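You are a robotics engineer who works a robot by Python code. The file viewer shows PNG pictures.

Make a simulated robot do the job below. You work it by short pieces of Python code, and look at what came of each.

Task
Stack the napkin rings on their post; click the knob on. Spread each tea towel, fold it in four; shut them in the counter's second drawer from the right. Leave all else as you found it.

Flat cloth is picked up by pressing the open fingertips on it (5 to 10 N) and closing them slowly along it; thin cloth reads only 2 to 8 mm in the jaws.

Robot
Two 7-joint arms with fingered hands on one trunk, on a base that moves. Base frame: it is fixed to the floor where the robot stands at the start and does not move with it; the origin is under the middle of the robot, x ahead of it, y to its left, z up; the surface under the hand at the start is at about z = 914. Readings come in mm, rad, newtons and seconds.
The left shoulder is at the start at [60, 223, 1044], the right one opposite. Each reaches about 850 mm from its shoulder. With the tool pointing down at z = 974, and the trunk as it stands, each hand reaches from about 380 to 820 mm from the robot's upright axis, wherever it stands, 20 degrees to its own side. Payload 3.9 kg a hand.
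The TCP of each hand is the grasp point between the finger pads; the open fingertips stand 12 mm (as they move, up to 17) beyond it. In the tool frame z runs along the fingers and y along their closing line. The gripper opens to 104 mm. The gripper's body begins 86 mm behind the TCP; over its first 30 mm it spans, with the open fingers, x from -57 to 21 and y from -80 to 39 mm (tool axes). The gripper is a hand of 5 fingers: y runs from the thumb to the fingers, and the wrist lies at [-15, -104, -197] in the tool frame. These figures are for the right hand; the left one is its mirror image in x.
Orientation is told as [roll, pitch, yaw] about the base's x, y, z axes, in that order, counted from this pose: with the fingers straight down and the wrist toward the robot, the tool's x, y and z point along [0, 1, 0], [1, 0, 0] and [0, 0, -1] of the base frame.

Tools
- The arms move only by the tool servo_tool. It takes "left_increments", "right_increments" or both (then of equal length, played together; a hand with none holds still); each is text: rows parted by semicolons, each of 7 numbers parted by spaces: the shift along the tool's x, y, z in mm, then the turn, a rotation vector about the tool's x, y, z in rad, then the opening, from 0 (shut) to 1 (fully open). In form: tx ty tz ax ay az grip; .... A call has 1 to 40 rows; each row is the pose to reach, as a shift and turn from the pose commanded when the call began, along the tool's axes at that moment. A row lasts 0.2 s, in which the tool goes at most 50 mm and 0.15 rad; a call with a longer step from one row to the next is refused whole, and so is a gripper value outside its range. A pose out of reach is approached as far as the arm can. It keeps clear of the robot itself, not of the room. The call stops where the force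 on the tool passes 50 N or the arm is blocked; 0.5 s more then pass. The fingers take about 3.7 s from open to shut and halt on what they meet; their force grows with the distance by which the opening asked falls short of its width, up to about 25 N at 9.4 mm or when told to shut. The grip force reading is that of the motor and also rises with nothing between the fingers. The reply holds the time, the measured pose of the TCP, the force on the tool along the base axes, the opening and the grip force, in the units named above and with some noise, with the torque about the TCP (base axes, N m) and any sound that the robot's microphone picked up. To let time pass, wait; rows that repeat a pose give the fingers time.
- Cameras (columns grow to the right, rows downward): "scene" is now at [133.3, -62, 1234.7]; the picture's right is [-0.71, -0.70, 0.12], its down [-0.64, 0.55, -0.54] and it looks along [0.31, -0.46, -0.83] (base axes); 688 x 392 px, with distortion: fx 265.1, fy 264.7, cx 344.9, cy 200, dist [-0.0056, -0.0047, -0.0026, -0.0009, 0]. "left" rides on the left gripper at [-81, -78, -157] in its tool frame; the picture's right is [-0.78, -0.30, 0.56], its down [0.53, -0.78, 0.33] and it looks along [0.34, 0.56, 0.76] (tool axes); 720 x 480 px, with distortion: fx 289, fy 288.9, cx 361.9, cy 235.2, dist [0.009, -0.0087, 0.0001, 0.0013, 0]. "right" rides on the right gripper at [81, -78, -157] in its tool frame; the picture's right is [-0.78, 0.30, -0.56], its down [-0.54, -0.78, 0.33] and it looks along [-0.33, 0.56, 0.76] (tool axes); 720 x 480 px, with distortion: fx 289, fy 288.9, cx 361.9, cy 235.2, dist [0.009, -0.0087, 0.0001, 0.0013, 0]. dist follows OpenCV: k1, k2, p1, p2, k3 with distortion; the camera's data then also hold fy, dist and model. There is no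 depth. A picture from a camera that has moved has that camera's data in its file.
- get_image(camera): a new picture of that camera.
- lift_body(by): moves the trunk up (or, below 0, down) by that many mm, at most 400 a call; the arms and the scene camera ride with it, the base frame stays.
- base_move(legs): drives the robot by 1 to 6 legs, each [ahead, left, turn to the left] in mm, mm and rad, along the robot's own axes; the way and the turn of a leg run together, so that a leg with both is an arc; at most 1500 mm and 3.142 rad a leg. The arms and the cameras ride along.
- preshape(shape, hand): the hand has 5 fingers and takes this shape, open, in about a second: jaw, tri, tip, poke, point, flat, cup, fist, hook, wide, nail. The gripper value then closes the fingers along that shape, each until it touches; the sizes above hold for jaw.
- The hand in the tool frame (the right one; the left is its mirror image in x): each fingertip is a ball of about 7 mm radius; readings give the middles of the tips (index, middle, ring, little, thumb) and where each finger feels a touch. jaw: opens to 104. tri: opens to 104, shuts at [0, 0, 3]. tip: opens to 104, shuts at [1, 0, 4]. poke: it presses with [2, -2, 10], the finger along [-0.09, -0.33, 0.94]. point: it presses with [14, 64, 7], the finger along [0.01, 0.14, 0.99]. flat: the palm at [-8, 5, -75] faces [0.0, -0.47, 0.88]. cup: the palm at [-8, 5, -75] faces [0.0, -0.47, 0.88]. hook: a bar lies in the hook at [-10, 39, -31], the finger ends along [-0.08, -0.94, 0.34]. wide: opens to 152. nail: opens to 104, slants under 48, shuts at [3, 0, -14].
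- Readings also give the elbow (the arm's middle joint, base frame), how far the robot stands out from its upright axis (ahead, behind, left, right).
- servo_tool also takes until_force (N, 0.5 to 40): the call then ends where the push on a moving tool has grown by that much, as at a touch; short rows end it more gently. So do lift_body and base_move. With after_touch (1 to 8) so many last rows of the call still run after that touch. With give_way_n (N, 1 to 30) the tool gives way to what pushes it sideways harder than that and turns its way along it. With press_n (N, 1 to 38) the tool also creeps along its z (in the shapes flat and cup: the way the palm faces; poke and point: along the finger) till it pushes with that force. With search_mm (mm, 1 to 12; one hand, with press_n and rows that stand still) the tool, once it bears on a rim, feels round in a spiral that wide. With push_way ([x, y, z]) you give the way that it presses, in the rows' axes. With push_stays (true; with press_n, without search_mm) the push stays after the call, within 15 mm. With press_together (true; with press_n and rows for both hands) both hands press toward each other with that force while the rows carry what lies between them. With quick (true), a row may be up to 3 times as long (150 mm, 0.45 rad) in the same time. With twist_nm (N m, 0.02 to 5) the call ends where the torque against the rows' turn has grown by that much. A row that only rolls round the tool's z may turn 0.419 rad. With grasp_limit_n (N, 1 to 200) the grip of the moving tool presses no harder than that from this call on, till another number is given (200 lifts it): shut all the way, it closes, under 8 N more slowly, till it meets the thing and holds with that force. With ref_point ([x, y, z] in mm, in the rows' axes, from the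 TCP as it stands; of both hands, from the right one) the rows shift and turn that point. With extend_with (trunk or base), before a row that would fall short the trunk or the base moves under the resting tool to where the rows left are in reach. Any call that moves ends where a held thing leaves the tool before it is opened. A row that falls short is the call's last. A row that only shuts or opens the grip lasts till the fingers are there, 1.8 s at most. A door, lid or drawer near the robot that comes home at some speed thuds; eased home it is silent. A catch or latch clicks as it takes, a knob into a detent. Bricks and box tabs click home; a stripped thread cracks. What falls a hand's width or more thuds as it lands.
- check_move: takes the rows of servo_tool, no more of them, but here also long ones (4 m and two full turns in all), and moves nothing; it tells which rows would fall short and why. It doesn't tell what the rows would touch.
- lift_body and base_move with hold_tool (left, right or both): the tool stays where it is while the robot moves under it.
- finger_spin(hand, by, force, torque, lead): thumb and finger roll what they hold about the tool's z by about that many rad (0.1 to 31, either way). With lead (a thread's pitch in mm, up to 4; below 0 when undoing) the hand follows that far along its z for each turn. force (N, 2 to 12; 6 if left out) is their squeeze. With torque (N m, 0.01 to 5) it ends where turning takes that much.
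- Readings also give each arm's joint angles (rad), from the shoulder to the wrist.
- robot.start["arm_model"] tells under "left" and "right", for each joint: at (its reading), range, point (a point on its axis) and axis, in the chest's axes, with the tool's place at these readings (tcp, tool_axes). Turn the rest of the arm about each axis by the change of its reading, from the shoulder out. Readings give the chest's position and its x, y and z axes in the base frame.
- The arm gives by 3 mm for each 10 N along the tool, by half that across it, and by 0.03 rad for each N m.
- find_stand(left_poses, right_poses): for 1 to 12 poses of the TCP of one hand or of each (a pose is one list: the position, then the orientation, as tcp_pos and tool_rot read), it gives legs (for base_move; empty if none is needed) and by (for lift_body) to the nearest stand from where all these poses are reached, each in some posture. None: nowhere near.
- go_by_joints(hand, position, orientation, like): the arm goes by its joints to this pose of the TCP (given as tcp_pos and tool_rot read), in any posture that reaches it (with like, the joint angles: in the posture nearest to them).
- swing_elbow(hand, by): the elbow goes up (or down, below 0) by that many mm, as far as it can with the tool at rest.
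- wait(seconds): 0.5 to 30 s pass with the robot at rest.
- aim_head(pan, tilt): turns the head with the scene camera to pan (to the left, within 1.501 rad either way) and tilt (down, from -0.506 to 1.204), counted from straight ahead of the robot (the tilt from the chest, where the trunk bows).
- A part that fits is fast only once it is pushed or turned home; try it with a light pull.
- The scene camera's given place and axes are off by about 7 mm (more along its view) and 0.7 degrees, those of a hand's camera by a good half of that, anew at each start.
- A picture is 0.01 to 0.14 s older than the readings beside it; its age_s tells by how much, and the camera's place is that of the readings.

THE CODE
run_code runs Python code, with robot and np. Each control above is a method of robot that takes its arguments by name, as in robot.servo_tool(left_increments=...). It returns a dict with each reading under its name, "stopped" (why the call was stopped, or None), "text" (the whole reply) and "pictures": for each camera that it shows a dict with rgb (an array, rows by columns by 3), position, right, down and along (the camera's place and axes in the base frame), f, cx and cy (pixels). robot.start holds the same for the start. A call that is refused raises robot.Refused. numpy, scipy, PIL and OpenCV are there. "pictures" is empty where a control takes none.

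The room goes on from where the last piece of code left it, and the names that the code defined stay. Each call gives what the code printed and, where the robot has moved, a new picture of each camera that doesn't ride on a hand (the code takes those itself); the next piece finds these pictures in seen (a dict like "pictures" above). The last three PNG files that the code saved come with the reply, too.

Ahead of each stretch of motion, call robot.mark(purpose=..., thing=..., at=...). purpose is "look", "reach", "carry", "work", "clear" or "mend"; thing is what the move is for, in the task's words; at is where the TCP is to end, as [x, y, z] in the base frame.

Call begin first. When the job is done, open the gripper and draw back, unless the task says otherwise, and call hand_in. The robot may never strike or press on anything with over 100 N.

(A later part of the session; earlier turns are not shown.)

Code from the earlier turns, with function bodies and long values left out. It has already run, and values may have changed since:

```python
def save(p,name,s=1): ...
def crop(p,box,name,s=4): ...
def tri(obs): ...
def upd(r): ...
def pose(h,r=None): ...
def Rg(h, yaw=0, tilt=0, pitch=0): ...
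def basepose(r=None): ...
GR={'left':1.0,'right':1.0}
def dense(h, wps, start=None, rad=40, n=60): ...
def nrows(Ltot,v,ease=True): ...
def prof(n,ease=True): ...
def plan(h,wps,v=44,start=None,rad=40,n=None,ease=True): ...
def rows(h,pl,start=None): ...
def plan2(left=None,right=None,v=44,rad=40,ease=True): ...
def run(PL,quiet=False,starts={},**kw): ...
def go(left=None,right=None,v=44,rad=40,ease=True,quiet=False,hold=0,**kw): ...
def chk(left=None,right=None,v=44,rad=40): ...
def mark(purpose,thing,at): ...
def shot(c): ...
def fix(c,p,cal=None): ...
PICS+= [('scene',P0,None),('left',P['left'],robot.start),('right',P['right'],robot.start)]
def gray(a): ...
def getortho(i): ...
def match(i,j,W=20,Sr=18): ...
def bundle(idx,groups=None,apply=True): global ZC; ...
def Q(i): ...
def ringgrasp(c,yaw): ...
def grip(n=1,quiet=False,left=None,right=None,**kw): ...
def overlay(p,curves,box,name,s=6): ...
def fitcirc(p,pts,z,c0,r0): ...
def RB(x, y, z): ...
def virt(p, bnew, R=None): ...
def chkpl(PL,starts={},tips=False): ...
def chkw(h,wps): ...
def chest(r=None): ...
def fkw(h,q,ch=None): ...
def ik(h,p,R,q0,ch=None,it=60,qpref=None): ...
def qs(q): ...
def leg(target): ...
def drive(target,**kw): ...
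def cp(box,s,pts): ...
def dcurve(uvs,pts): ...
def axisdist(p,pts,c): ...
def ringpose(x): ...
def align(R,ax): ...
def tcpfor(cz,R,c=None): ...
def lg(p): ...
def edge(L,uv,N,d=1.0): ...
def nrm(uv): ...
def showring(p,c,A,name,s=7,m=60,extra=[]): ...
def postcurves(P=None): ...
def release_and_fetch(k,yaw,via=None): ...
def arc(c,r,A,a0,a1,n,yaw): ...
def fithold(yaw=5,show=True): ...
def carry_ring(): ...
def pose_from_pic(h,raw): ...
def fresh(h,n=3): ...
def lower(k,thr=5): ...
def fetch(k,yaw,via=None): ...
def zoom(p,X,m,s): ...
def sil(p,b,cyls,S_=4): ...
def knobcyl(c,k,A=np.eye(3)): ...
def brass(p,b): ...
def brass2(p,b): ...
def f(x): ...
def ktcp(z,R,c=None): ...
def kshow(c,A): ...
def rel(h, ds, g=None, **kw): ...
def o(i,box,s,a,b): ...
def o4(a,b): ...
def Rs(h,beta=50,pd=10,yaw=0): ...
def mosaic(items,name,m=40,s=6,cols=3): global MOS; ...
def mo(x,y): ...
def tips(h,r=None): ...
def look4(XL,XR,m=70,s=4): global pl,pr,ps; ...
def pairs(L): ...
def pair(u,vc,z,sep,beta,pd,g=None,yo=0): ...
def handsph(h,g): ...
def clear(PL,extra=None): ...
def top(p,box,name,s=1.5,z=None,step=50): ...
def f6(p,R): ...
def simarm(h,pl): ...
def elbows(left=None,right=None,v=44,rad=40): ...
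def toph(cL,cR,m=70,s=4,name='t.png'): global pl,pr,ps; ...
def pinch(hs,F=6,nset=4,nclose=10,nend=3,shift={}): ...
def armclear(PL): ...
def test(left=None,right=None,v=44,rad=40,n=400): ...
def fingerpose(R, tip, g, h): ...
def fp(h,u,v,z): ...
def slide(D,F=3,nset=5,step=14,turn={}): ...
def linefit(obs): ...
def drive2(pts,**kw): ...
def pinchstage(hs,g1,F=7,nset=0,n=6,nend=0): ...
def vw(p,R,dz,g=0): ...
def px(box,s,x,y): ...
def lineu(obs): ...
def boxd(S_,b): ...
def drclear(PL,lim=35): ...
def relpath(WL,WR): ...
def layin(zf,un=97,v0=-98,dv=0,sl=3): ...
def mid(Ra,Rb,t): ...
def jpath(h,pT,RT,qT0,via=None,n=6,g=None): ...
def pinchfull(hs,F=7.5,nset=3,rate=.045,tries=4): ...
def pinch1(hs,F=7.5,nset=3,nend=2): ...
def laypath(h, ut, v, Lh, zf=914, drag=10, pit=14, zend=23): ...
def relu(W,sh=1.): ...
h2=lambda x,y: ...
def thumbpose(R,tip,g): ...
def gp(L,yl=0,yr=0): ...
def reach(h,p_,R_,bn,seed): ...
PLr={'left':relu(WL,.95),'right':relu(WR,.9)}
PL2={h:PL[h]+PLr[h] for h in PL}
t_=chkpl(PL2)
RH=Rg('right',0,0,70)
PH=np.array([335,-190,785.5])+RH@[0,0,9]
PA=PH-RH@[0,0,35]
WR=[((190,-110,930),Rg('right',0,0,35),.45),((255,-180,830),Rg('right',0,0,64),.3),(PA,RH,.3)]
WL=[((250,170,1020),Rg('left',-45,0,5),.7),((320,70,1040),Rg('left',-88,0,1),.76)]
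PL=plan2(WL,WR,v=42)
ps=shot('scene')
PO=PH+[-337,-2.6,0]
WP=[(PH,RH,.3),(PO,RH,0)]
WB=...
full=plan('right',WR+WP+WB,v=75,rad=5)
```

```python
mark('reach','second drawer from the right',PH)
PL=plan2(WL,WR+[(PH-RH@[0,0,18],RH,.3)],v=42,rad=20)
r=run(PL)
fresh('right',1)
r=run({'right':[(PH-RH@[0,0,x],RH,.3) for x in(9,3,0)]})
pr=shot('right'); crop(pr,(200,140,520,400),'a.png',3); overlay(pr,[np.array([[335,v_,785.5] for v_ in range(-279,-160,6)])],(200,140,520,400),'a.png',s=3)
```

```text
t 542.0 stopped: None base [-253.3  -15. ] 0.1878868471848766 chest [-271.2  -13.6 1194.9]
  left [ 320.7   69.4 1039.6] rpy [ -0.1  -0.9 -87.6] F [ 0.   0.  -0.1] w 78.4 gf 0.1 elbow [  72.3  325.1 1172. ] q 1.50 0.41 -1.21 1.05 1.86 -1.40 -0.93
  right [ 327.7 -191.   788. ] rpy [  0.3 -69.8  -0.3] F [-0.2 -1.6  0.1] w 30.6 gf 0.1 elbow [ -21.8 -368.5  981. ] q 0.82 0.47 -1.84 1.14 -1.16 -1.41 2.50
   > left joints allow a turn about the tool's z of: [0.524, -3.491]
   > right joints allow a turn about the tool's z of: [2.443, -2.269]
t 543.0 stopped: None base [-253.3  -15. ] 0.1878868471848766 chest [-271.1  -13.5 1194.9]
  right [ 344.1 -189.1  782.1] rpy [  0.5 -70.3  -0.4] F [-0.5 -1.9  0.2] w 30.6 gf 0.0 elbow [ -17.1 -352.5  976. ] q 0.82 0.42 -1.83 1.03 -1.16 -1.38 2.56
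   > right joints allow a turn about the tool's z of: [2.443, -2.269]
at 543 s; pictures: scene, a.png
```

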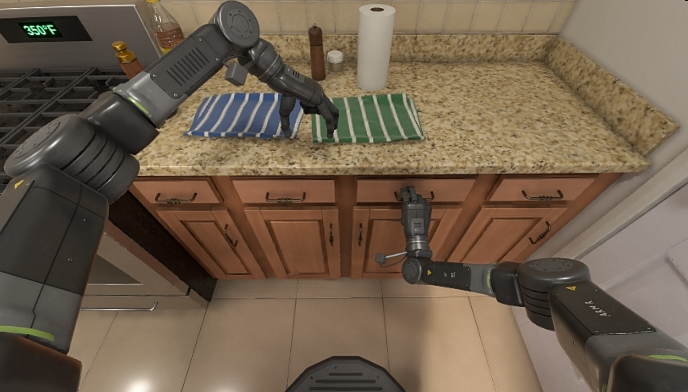

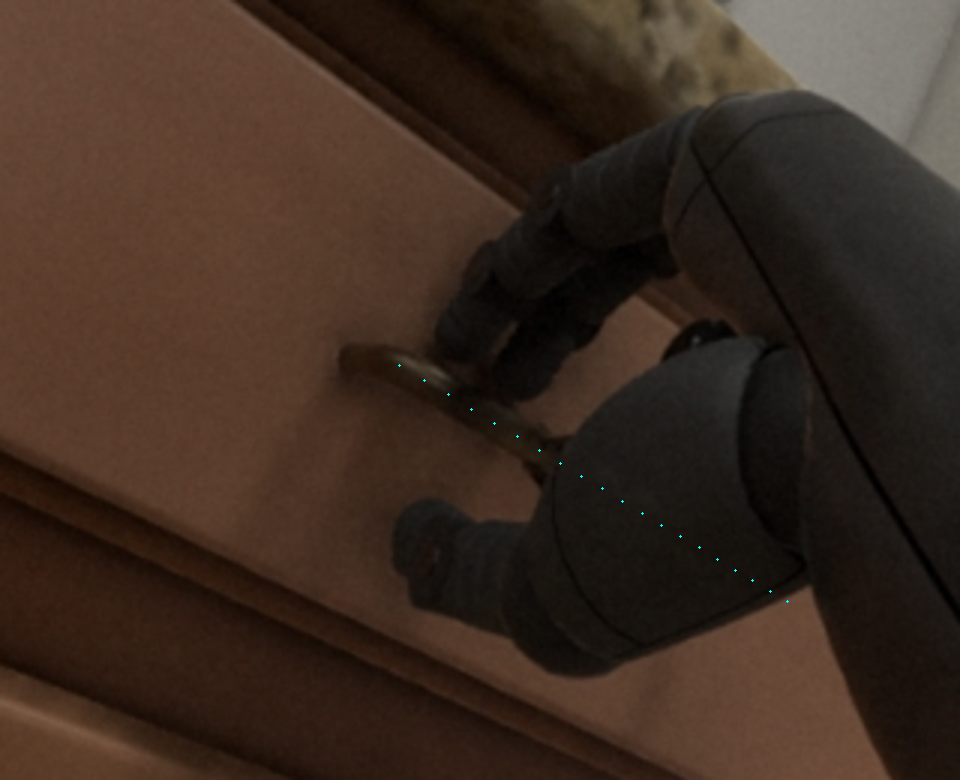

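```python
mark('work','second drawer from the right',PO)
r=grip(right=0,n=1,grasp_limit_n=200)
fresh('right',2); p_,R_=pose('right')
n=15; PL={'right':[(p_+np.array([8-p_[0],-3.2,-1])*f_,R_,0) for f_ in np.r_[.012,.035,.035+(1-.035)*prof(n-2)]]}
t_=chkpl(PL); print(t_[:300])
if 'short' not in t_:
    r=run(PL)
    ps=shot('scene'); crop(ps,(300,150,560,340),'a.png',4); DR3=ps
```

```text
t 544.8 stopped: None base [-253.3  -15. ] 0.1878868471848766 chest [-270.7  -13.5 1194.9]
  right [ 345.1 -189.6  781.8] rpy [  0.4 -70.2  -0.4] F [ 2.1 -2.  -0.2] w 0.0 gf 25.3 elbow [ -17.1 -352.5  976. ] q 0.82 0.42 -1.83 1.02 -1.16 -1.38 2.56
   > right_touch: [[9.4, 3.6, -11.0], -, -, -, -]
   > right joints allow a turn about the tool's z of: [2.443, -2.269]
every row is in reach
t 548.2 stopped: None base [-253.3  -15. ] 0.1878868471848766 chest [-272.8  -13.9 1195.6]
  right [   7.5 -193.8  781.1] rpy [  0.5 -70.3  -0.4] F [ 2.6 -0.5  0.2] w 0.0 gf 25.0 elbow [-212.5 -443.   941. ] q 0.11 0.74 -1.63 1.70 -1.76 -1.75 2.17
   > right_touch: [[7.9, 5.3, -11.0], -, -, -, [-0.5, -0.8, -4.2]]
   > right joints allow a turn about the tool's z of: [1.222, -3.665]
at 548 s; pictures: scene, a.png
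```

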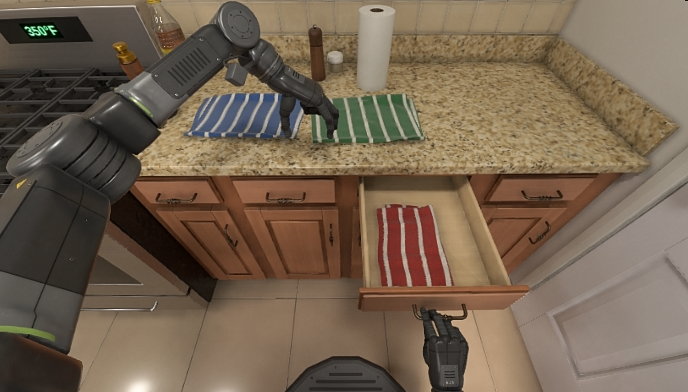

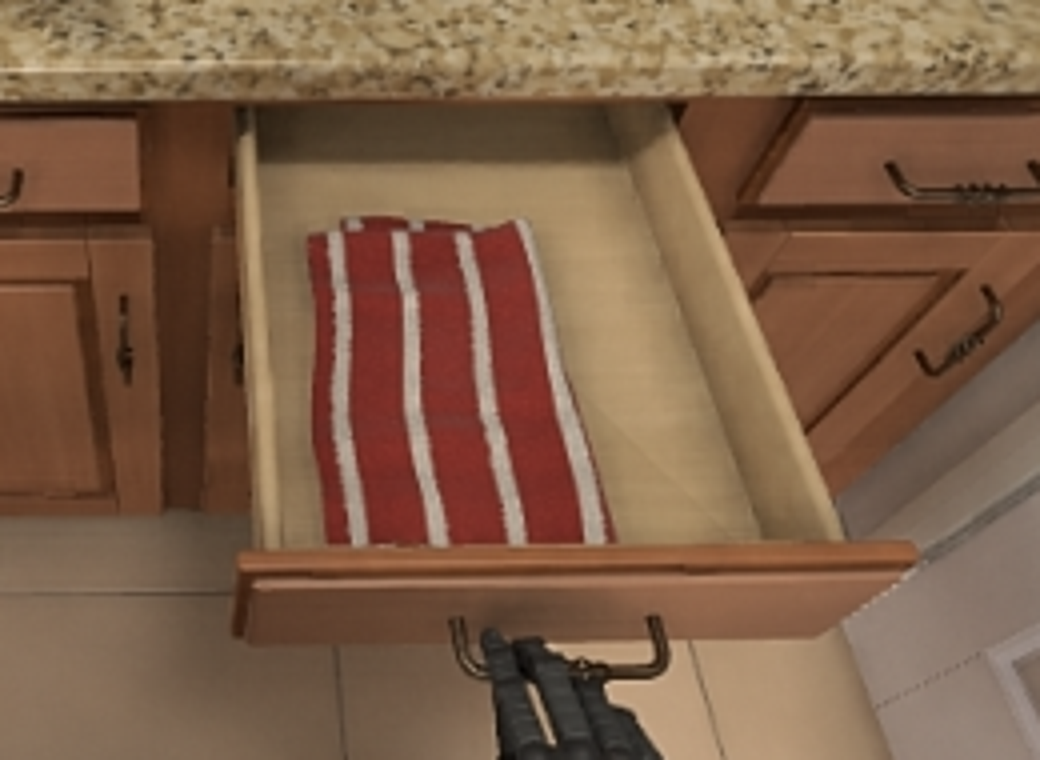

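```python
fresh('right',2); p_,R_=pose('right')
P0=[(p_,R_,.3)]
WB=[(p_-R_@[0,0,36],RH,.3),((-24,-198,888),Rg('right',0,0,66),.35),((110,-165,925),Rg('right',10,0,42),.6),((160,-60,1000),Rg('right',50,0,10),.76),((150,45,1040),Rg('right',90,0,1),.76)]
GR['right']=.3
PL=plan2(None,WB,v=44,rad=25); t_=chkpl(PL); print(len(PL['right']),t_[:500],drclear({'right':PL['right'][3:]}),clear(PL).get('hands'))
if 'short' not in t_:
    mark('clear','second drawer from the right',WB[-1][0])
    r=grip(right=.3,quiet=True)
    r=run(PL)
```

```text
20 right hand would fall short: row 8, 9, 10, 11, 12, 13 (row 8: joint 4 at its end (1 is at the shoulder); short by 16.0 mm and 0.105 rad; another posture of the arm reaches the last pose; with extend_with the robot looks for a place from which the rows are in reach) {'r:dP': 21} None
at 548 s; pictures: scene
```

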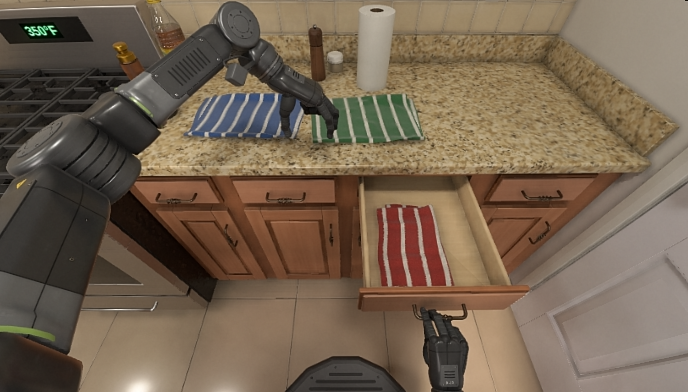

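```python
for W2 in([((-22,-198,880),Rg('right',0,0,68),.3),((140,-175,905),Rg('right',0,0,46),.5),((195,-90,975),Rg('right',45,0,8),.7),((155,45,1040),Rg('right',90,0,1),.76)],
          [((-22,-198,878),Rg('right',0,0,68),.3),((160,-175,900),Rg('right',0,0,48),.5),((215,-110,965),Rg('right',40,0,8),.7),((160,45,1035),Rg('right',90,0,1),.76)]):
    WB=[(p_-R_@[0,0,36],RH,.3)]+W2
    PL=plan2(None,WB,v=44,rad=25); t_=chkpl(PL); c_=drclear({'right':PL['right'][3:]}); print(len(PL['right']),t_[:300],c_,clear(PL).get('hands'))
    if 'short' not in t_ and min(c_.values(),default=99)>6: break
else: PL=None
if PL:
    mark('clear','second drawer from the right',WB[-1][0])
    r=grip(right=.3,quiet=True)
    r=run(PL)
```

```text
22 every row is in reach {'r:dP': 9} None
t 555.3 stopped: None base [-253.3  -15. ] 0.1878868471848766 chest [-270.9  -12.9 1195.4]
  right [ 156.5   46.  1039.4] rpy [ 0.  -0.6 90.3] F [-0.2 -0.7  0.6] w 79.2 gf 0.1 elbow [  76.3 -340.4 1164. ] q 1.48 0.38 -1.29 1.72 1.66 -1.18 -0.27
   > right joints allow a turn about the tool's z of: [3.316, -2.618]
at 555 s; pictures: scene
```

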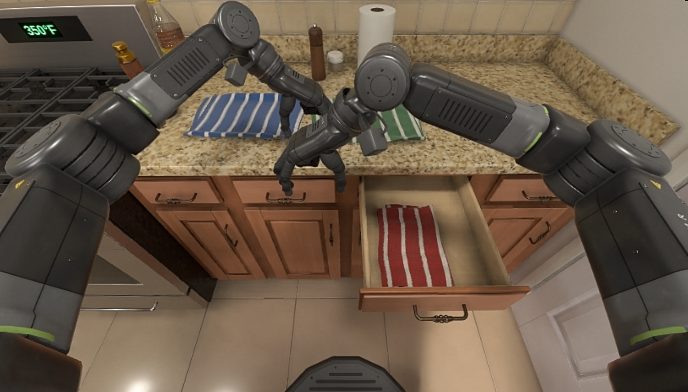

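```python
mark('reach','blue tea towel',(472,299,1040))
r=drive2([(-245,80,0),(-150,185,0),(62,239,0)])
for h in('left','right'): fresh(h,2)
ps=shot('scene'); pl=shot('left'); pr=shot('right'); top(ps,(420,740,90,510),'a.png',s=2.4,step=20); top(pl,(420,740,90,510),'b.png',s=2.4,step=20); save(pl,'c.png',2)
```

```text
t 559.6 stopped: None base [ 68.5 245.1] 0.13059106767179424 chest [  46.7  244.8 1195.5]
  left [ 638.1  329.  1039.6] rpy [  0.  -1. -88.] F [ 0.1 -0.4 -0.4] w 78.4 gf 0.1 elbow [ 389.8  583.4 1172. ] q 1.50 0.41 -1.21 1.05 1.86 -1.40 -0.94
  right [ 473.7  304.5 1039.2] rpy [ 0.1 -0.8 90.3] F [-0.1 -0.2  0.9] w 79.4 gf 0.0 elbow [ 395.   -82.8 1164. ] q 1.48 0.38 -1.29 1.73 1.66 -1.18 -0.27
at 560 s; pictures: scene, a.png, b.png, c.png
```

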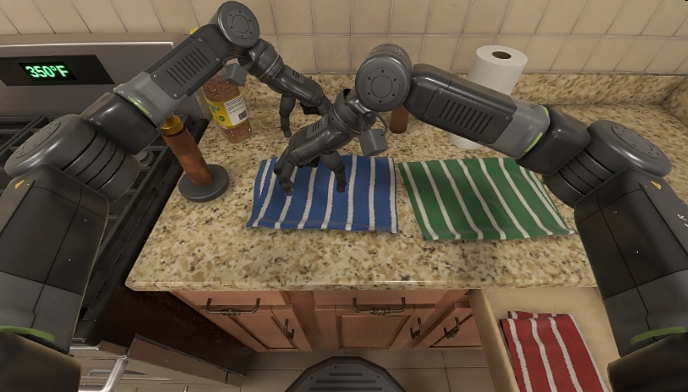

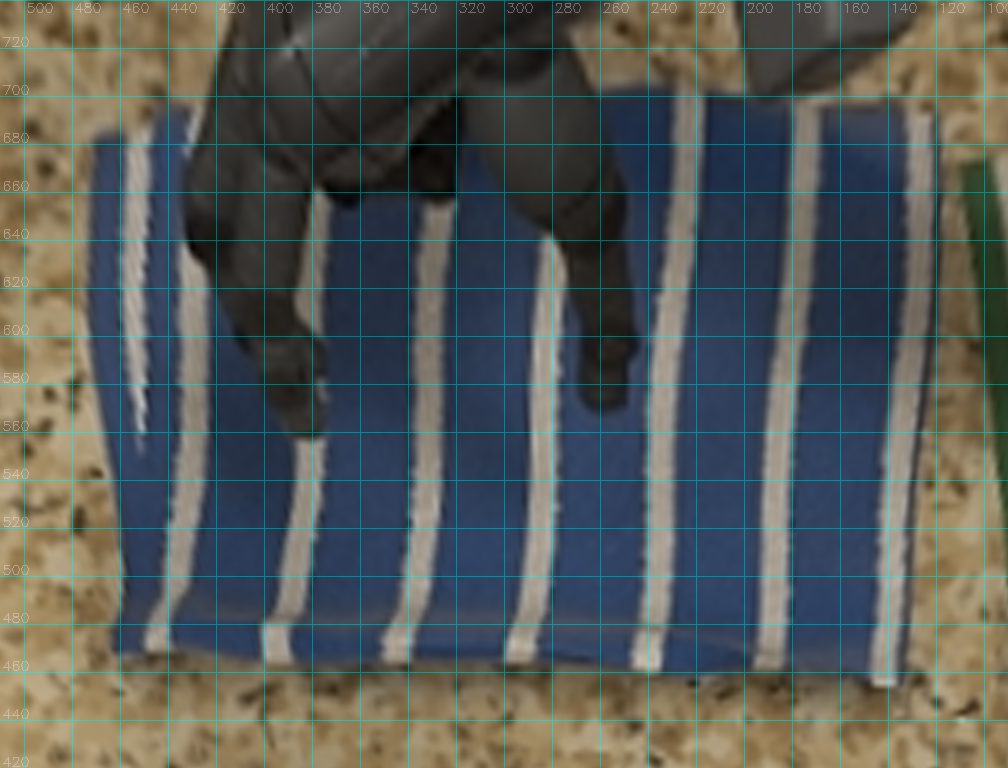

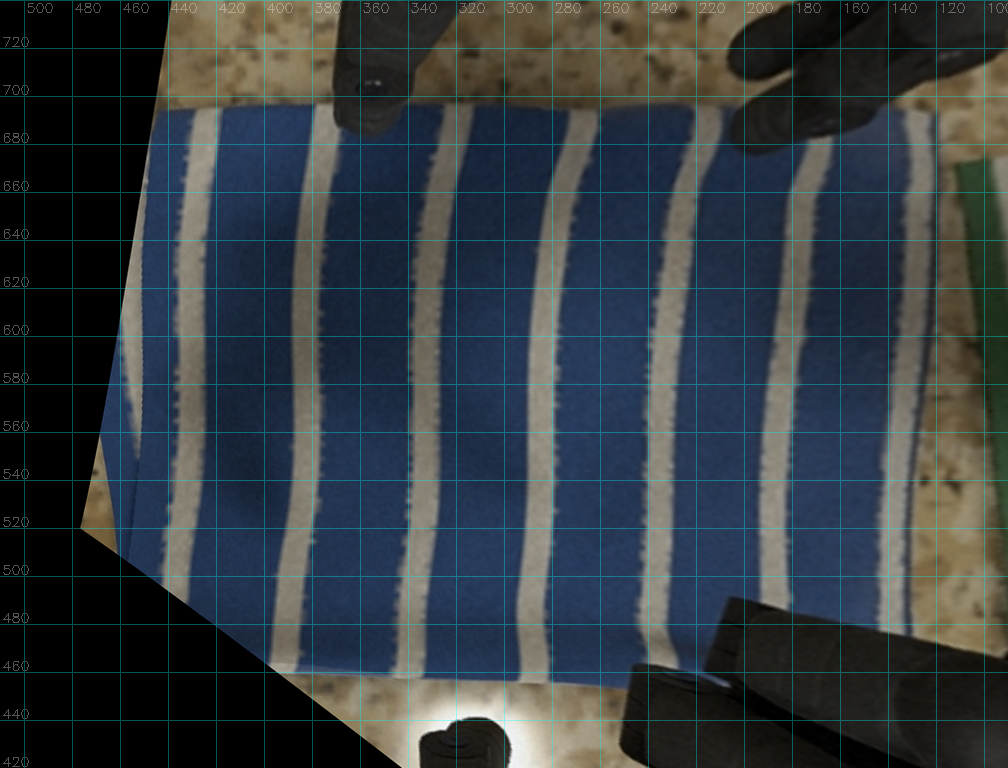

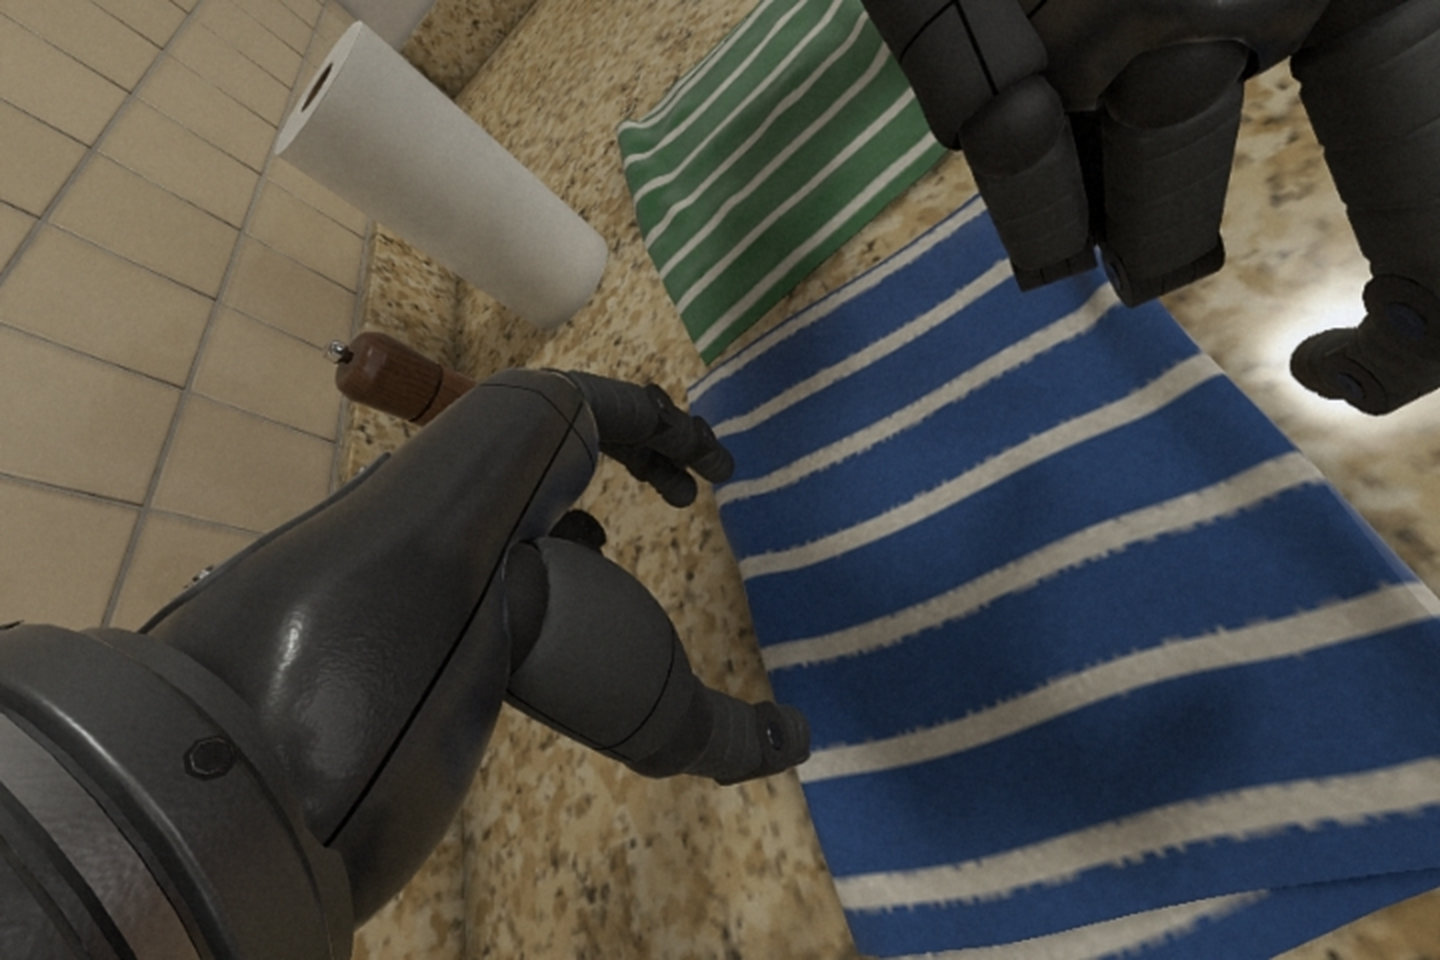

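```python
RnL=Rg('left',-90,0,1); RnR=Rg('right',90,0,1)
WL=[((654,298,965),RnL,.76),((656,296,933),RnL,.76)]; WR=[((493,297,965),RnR,.76),((494,296,934),RnR,.76)]
if test(WL,WR,v=30):
    mark('reach','blue tea towel',(494,296,927))
    r=go(WL,WR,v=30,quiet=True); print(r['stopped'])
    r=pinch1(('left','right'),F=9,nset=4,nend=3)
    for h in('left','right'): print(tips(h)[[0,1,4]].round(1))
    ps=shot('scene'); pl=shot('left'); pr=shot('right'); top(ps,(420,740,90,510),'a.png',s=2.4,step=20); save(pl,'b.png'); save(pr,'c.png')
```

```text
6 rows: every row is in reach {'l:counter': 8, 'r:counter': 9} {}
None
t 567.3 stopped: None base [ 68.5 245.1] 0.13059106767179424 chest [  44.9  243.9 1195.5]
  left [656.4 293.2 926.9] rpy [  0.2  -1.1 -90.2] F [-1.8 -0.4  9.7] w 0.0 gf 25.8 elbow [ 396.9  531.3 1120. ] q 1.34 0.25 -1.21 0.81 1.78 -1.30 -1.15
  right [495.3 296.5 926.9] rpy [-0.1 -0.9 90.3] F [ 0.5 -1.8  9.7] w 0.0 gf 25.1 elbow [ 382.   -84.5 1104. ] q 1.29 0.39 -1.38 1.63 1.55 -1.04 -0.44
   > left joints allow a turn about the tool's z of: [0.349, -1.92]
   > right joints allow a turn about the tool's z of: [3.142, -2.269]
[[647.5 294.3 923.5]
 [664.2 293.4 924.2]
 [656.9 307.5 924.4]]
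[[487.  295.6 923.9]
 [504.4 297.3 923.7]
 [497.4 281.2 924.4]]
at 568 s; pictures: scene, a.png, b.png, c.png
```

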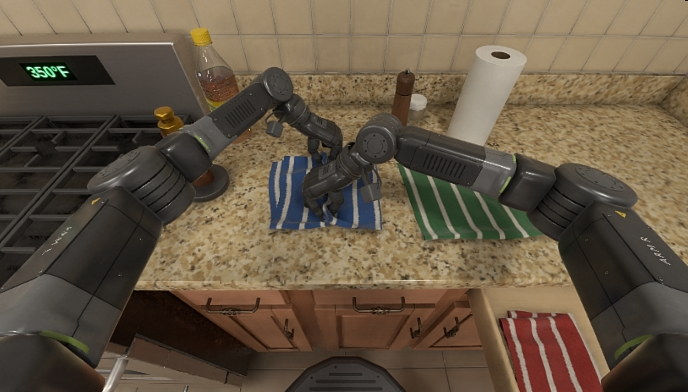

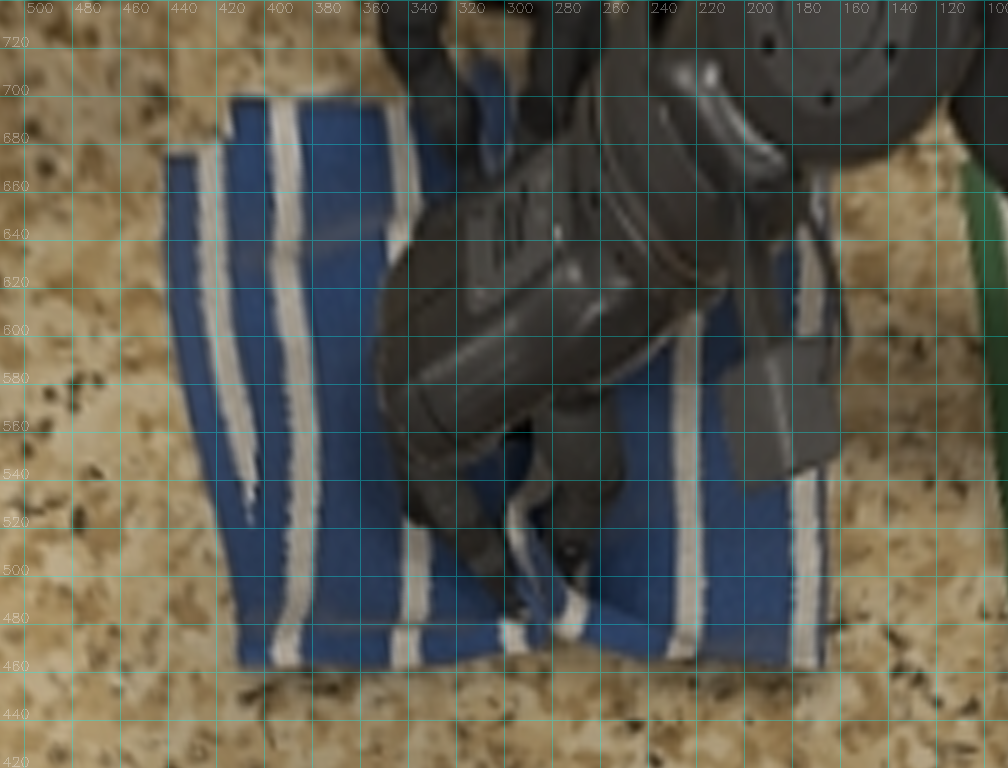

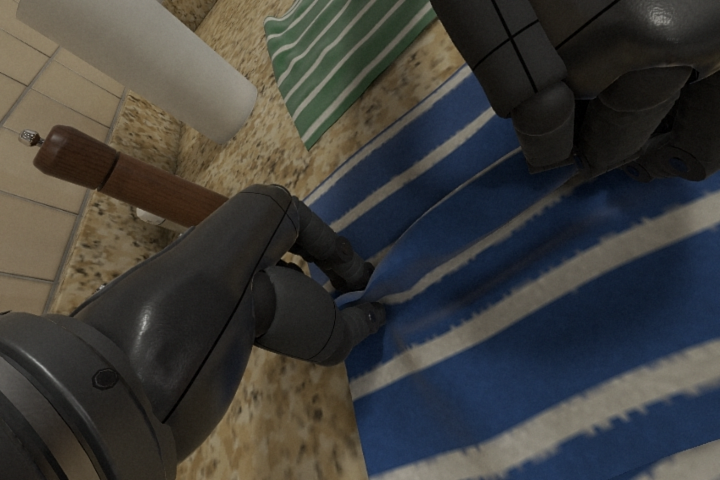

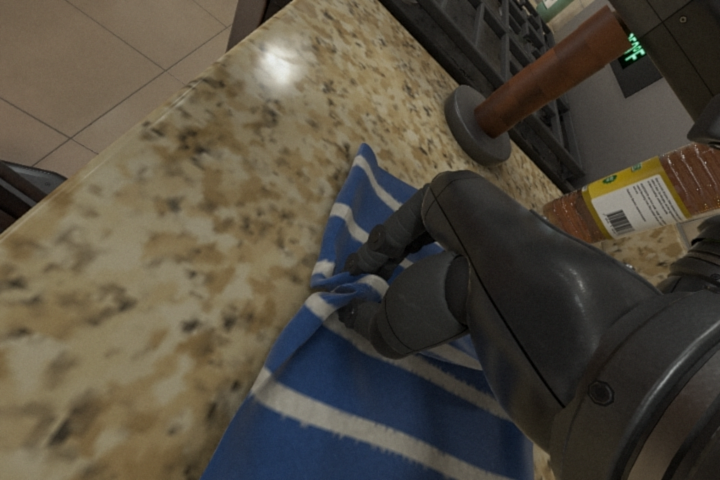

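```python
for h in('left','right'): fresh(h,2)
pL,RL=pose('left'); pR,RR=pose('right')
mark('work','blue tea towel',pR+[0,0,160])
r=go([(pL+[0,-3,160],RL,0)],[(pR+[0,3,160],RR,0)],v=22)
ps=shot('scene'); pl=shot('left'); pr=shot('right')
crop(ps,(200,40,480,280),'a.png',4); save(pl,'b.png'); save(pr,'c.png')
```

```text
t 573.0 stopped: None base [ 68.5 245.1] 0.13059106767179424 chest [  47.2  244.4 1196.2]
  left [ 657.   291.2 1081.7] rpy [  0.   -1.  -90.2] F [-0.5  0.  -0.2] w 0.0 gf 25.3 elbow [ 406.6  526.9 1199. ] q 1.58 0.24 -1.15 0.81 1.83 -1.50 -0.99
  right [ 494.3  298.6 1081.1] rpy [ 0.1 -0.8 90.3] F [ 0.1 -0.1  0.5] w 0.0 gf 24.9 elbow [ 398.1  -75.6 1185. ] q 1.54 0.36 -1.23 1.63 1.74 -1.26 -0.32
   > left joints allow a turn about the tool's z of: [0.175, -1.92]
   > right joints allow a turn about the tool's z of: [3.491, -2.094]
at 573 s; pictures: scene, a.png, b.png, c.png
```

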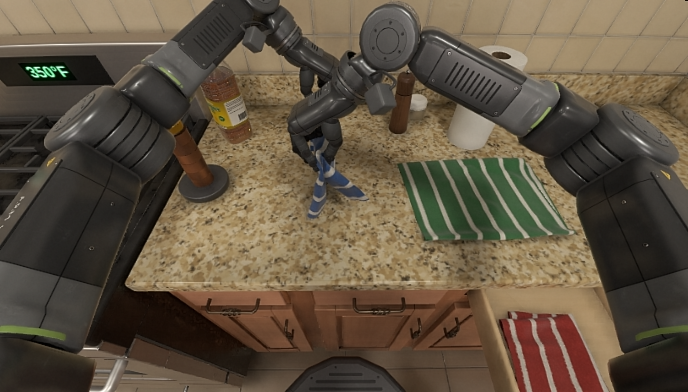

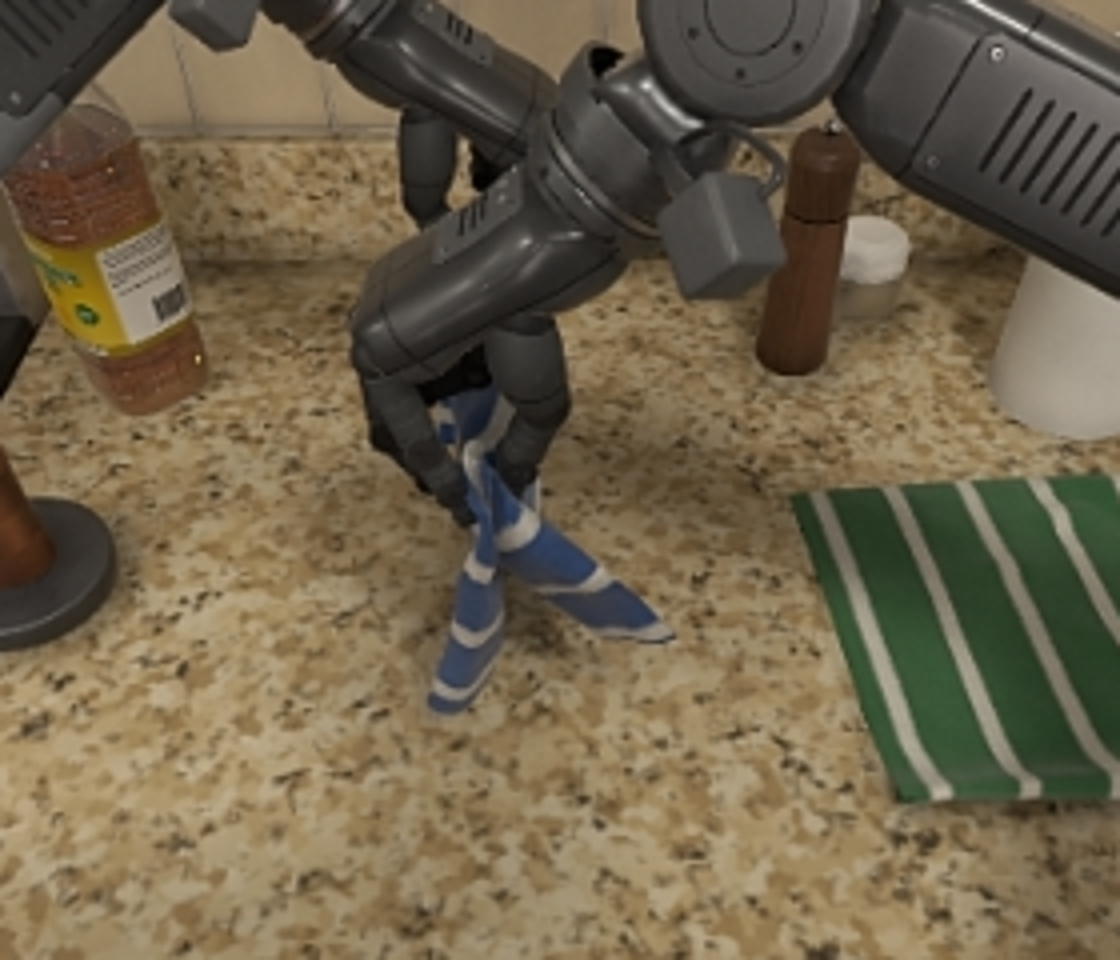

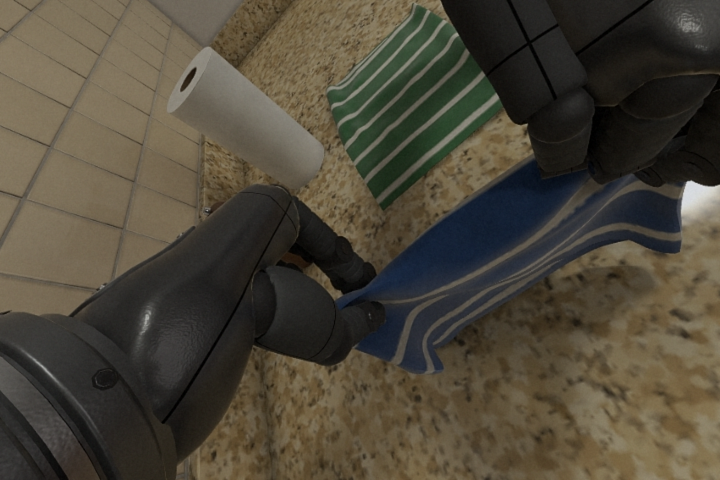

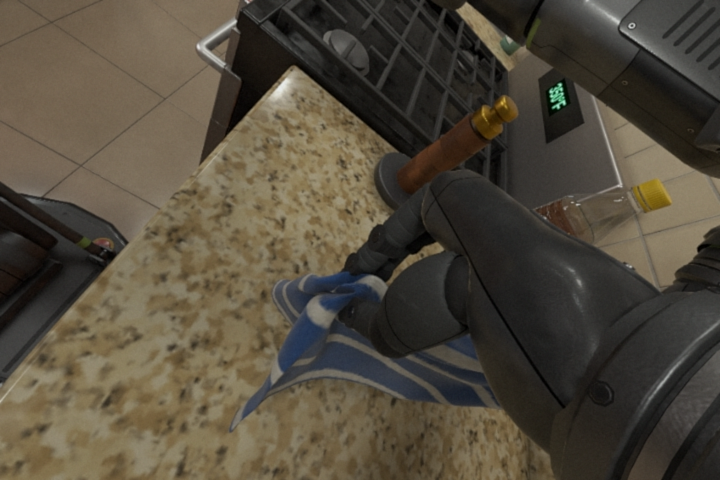

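```python
ps=shot('scene'); pl=shot('left'); pr=shot('right')
b4=(200,40)
print('right near corner',tri([(ps,*px(b4,4,672,637)),(pr,231,430)]))
print('left near corner',tri([(ps,*px(b4,4,445,712)),(pr,274,290)]),tri([(ps,*px(b4,4,445,712)),(pl,680,252)]))
crop(ps,(270,110,400,240),'a.png',7); crop(pl,(320,130,720,400),'b.png',3); crop(pr,(200,240,520,450),'c.png',3)
```

```text
right near corner (array([482. , 202.4, 997.2]), [0.3, 0.3])
left near corner (array([475.7, 318.1, 940.8]), [1.1, 1.1]) (array([472.9, 322.5, 943.8]), [4.0, 4.0])
at 574 s; pictures: a.png, b.png, c.png
```

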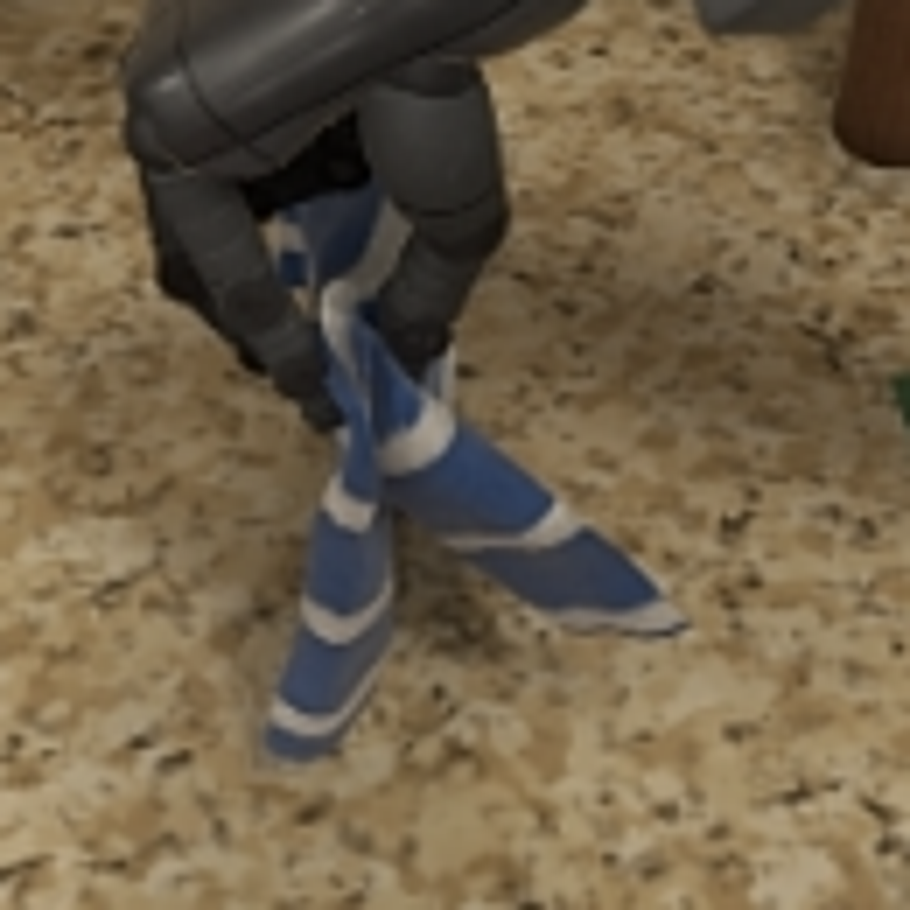

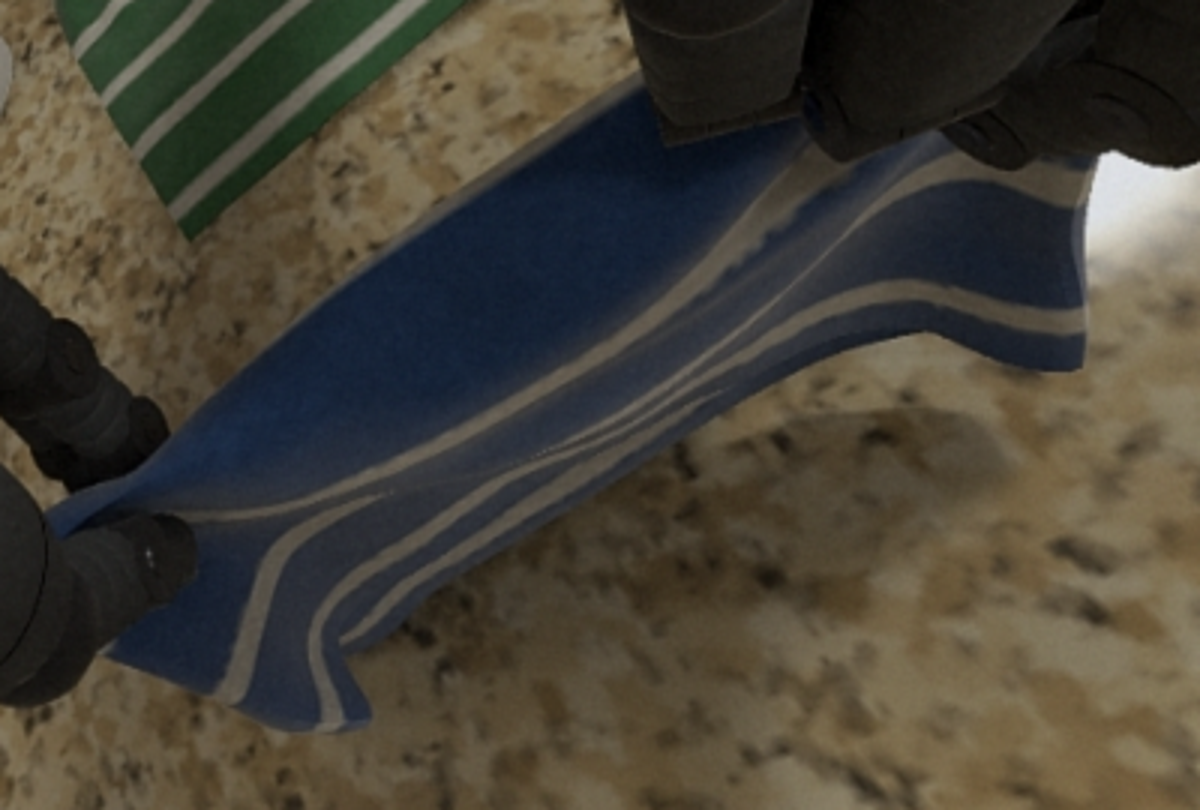

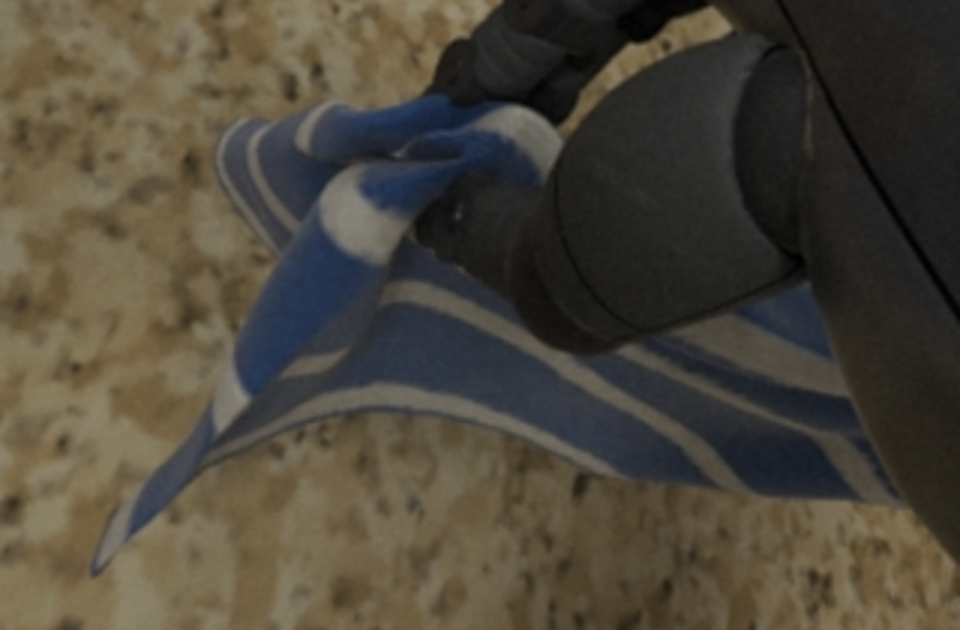

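```python
mark('carry','blue tea towel',(166,-126,1081))
r=drive2([(-160,165,0),(-258,60,0),(-260,-182,0)])
for h in('left','right'): fresh(h,2)
def layin2(ztop,un,v0,sg,Lh=128,tl=-9,sl=2,zf0=None,pit=14):
    # sg=+1: lay toward +v ; ztop: height of what it is laid on
    zf0=ztop if zf0 is None else zf0
    sep=np.linalg.norm((pose('left')[0]-pose('right')[0])[:2])-sl; vn=(pose('left')[0][1]+pose('right')[0][1])/2
    K_=[(vn+(v0-vn)*.7,1035,.5,0),(v0,zf0+Lh+62,.9,0),(v0+sg*3,zf0+Lh+18,1,0),(v0+sg*48,ztop+Lh*.76,1,.4),(v0+sg*102,ztop+50,1,.9),(v0+sg*(Lh+10),ztop+26,1,1)]
    WL=[((un+sep,v,z),Rg('left',-90,tl*a_,sg*pit*b_),0) for v,z,a_,b_ in K_]
    WR=[((un,v,z),Rg('right',90,-3*a_,-sg*pit*b_),0) for v,z,a_,b_ in K_]
    return WL,WR
def relpath2(WL,WR,sg,up=True):
    out={}
    for h,W in(('left',WL),('right',WR)):
        p_,R_,_=W[-1]; p_=np.array(p_,float)
        out[h]=[(p_+[0,sg*d,dz],R_,g) for d,dz,g in[(5,0,.11),(10,0,.17),(15,0,.22),(20,0,.28),(26,1,.33),(32,1,.39),(38,2,.44),(43,5,.46),(46,14,.46),(47,34,.46),(45,66,.48),(40,104,.52),(34,140,.57),(28,165,.62),(26,175,.66)]]
    return out
WL,WR=layin2(768,103,-312,+1,zf0=760); PL=plan2(WL,WR,v=27); PR_=relpath2(WL,WR,1)
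print(len(PL['left']),chkpl({h:PL[h]+PR_[h] for h in PL})[:500]); print(drclear(PL),drclear(PR_),clear(PL).get('hands'),clear(PR_).get('hands'),armclear(PL))
ps=shot('scene'); pr=shot('right'); crop(ps,(240,110,480,330),'a.png',4); top(ps,(20,420,-420,-20),'b.png',s=2.4,z=766,step=20); save(pr,'c.png')
```

```text
t 578.4 stopped: None base [-265.2 -191.7] -1.129916081616018 chest [-282.8 -186.7 1196.3]
  left [ 327.9 -150.8 1081.5] rpy [  0.   -1.  -91.2] F [0.1 0.  0. ] w 0.0 gf 24.7 elbow [  81.7   90.  1199. ] q 1.58 0.24 -1.15 0.81 1.83 -1.50 -0.99
  right [ 165.6 -140.5 1081.3] rpy [ 0.  -1.1 89.2] F [ 0.1 -0.3  0.4] w 0.0 gf 25.2 elbow [  61.8 -512.7 1184. ] q 1.54 0.36 -1.23 1.63 1.74 -1.26 -0.32
19 every row is in reach
{'l:floor': 24, 'l:ctr': 26, 'r:dF': 23, 'r:dP': 32, 'r:floor': 23} {'l:dL': 9, 'l:floor': 20, 'l:ctr': 26, 'r:dL': 1, 'r:dF': 23, 'r:dP': 32, 'r:floor': 19} 35 40 {}
at 580 s; pictures: scene, a.png, b.png, c.png
```

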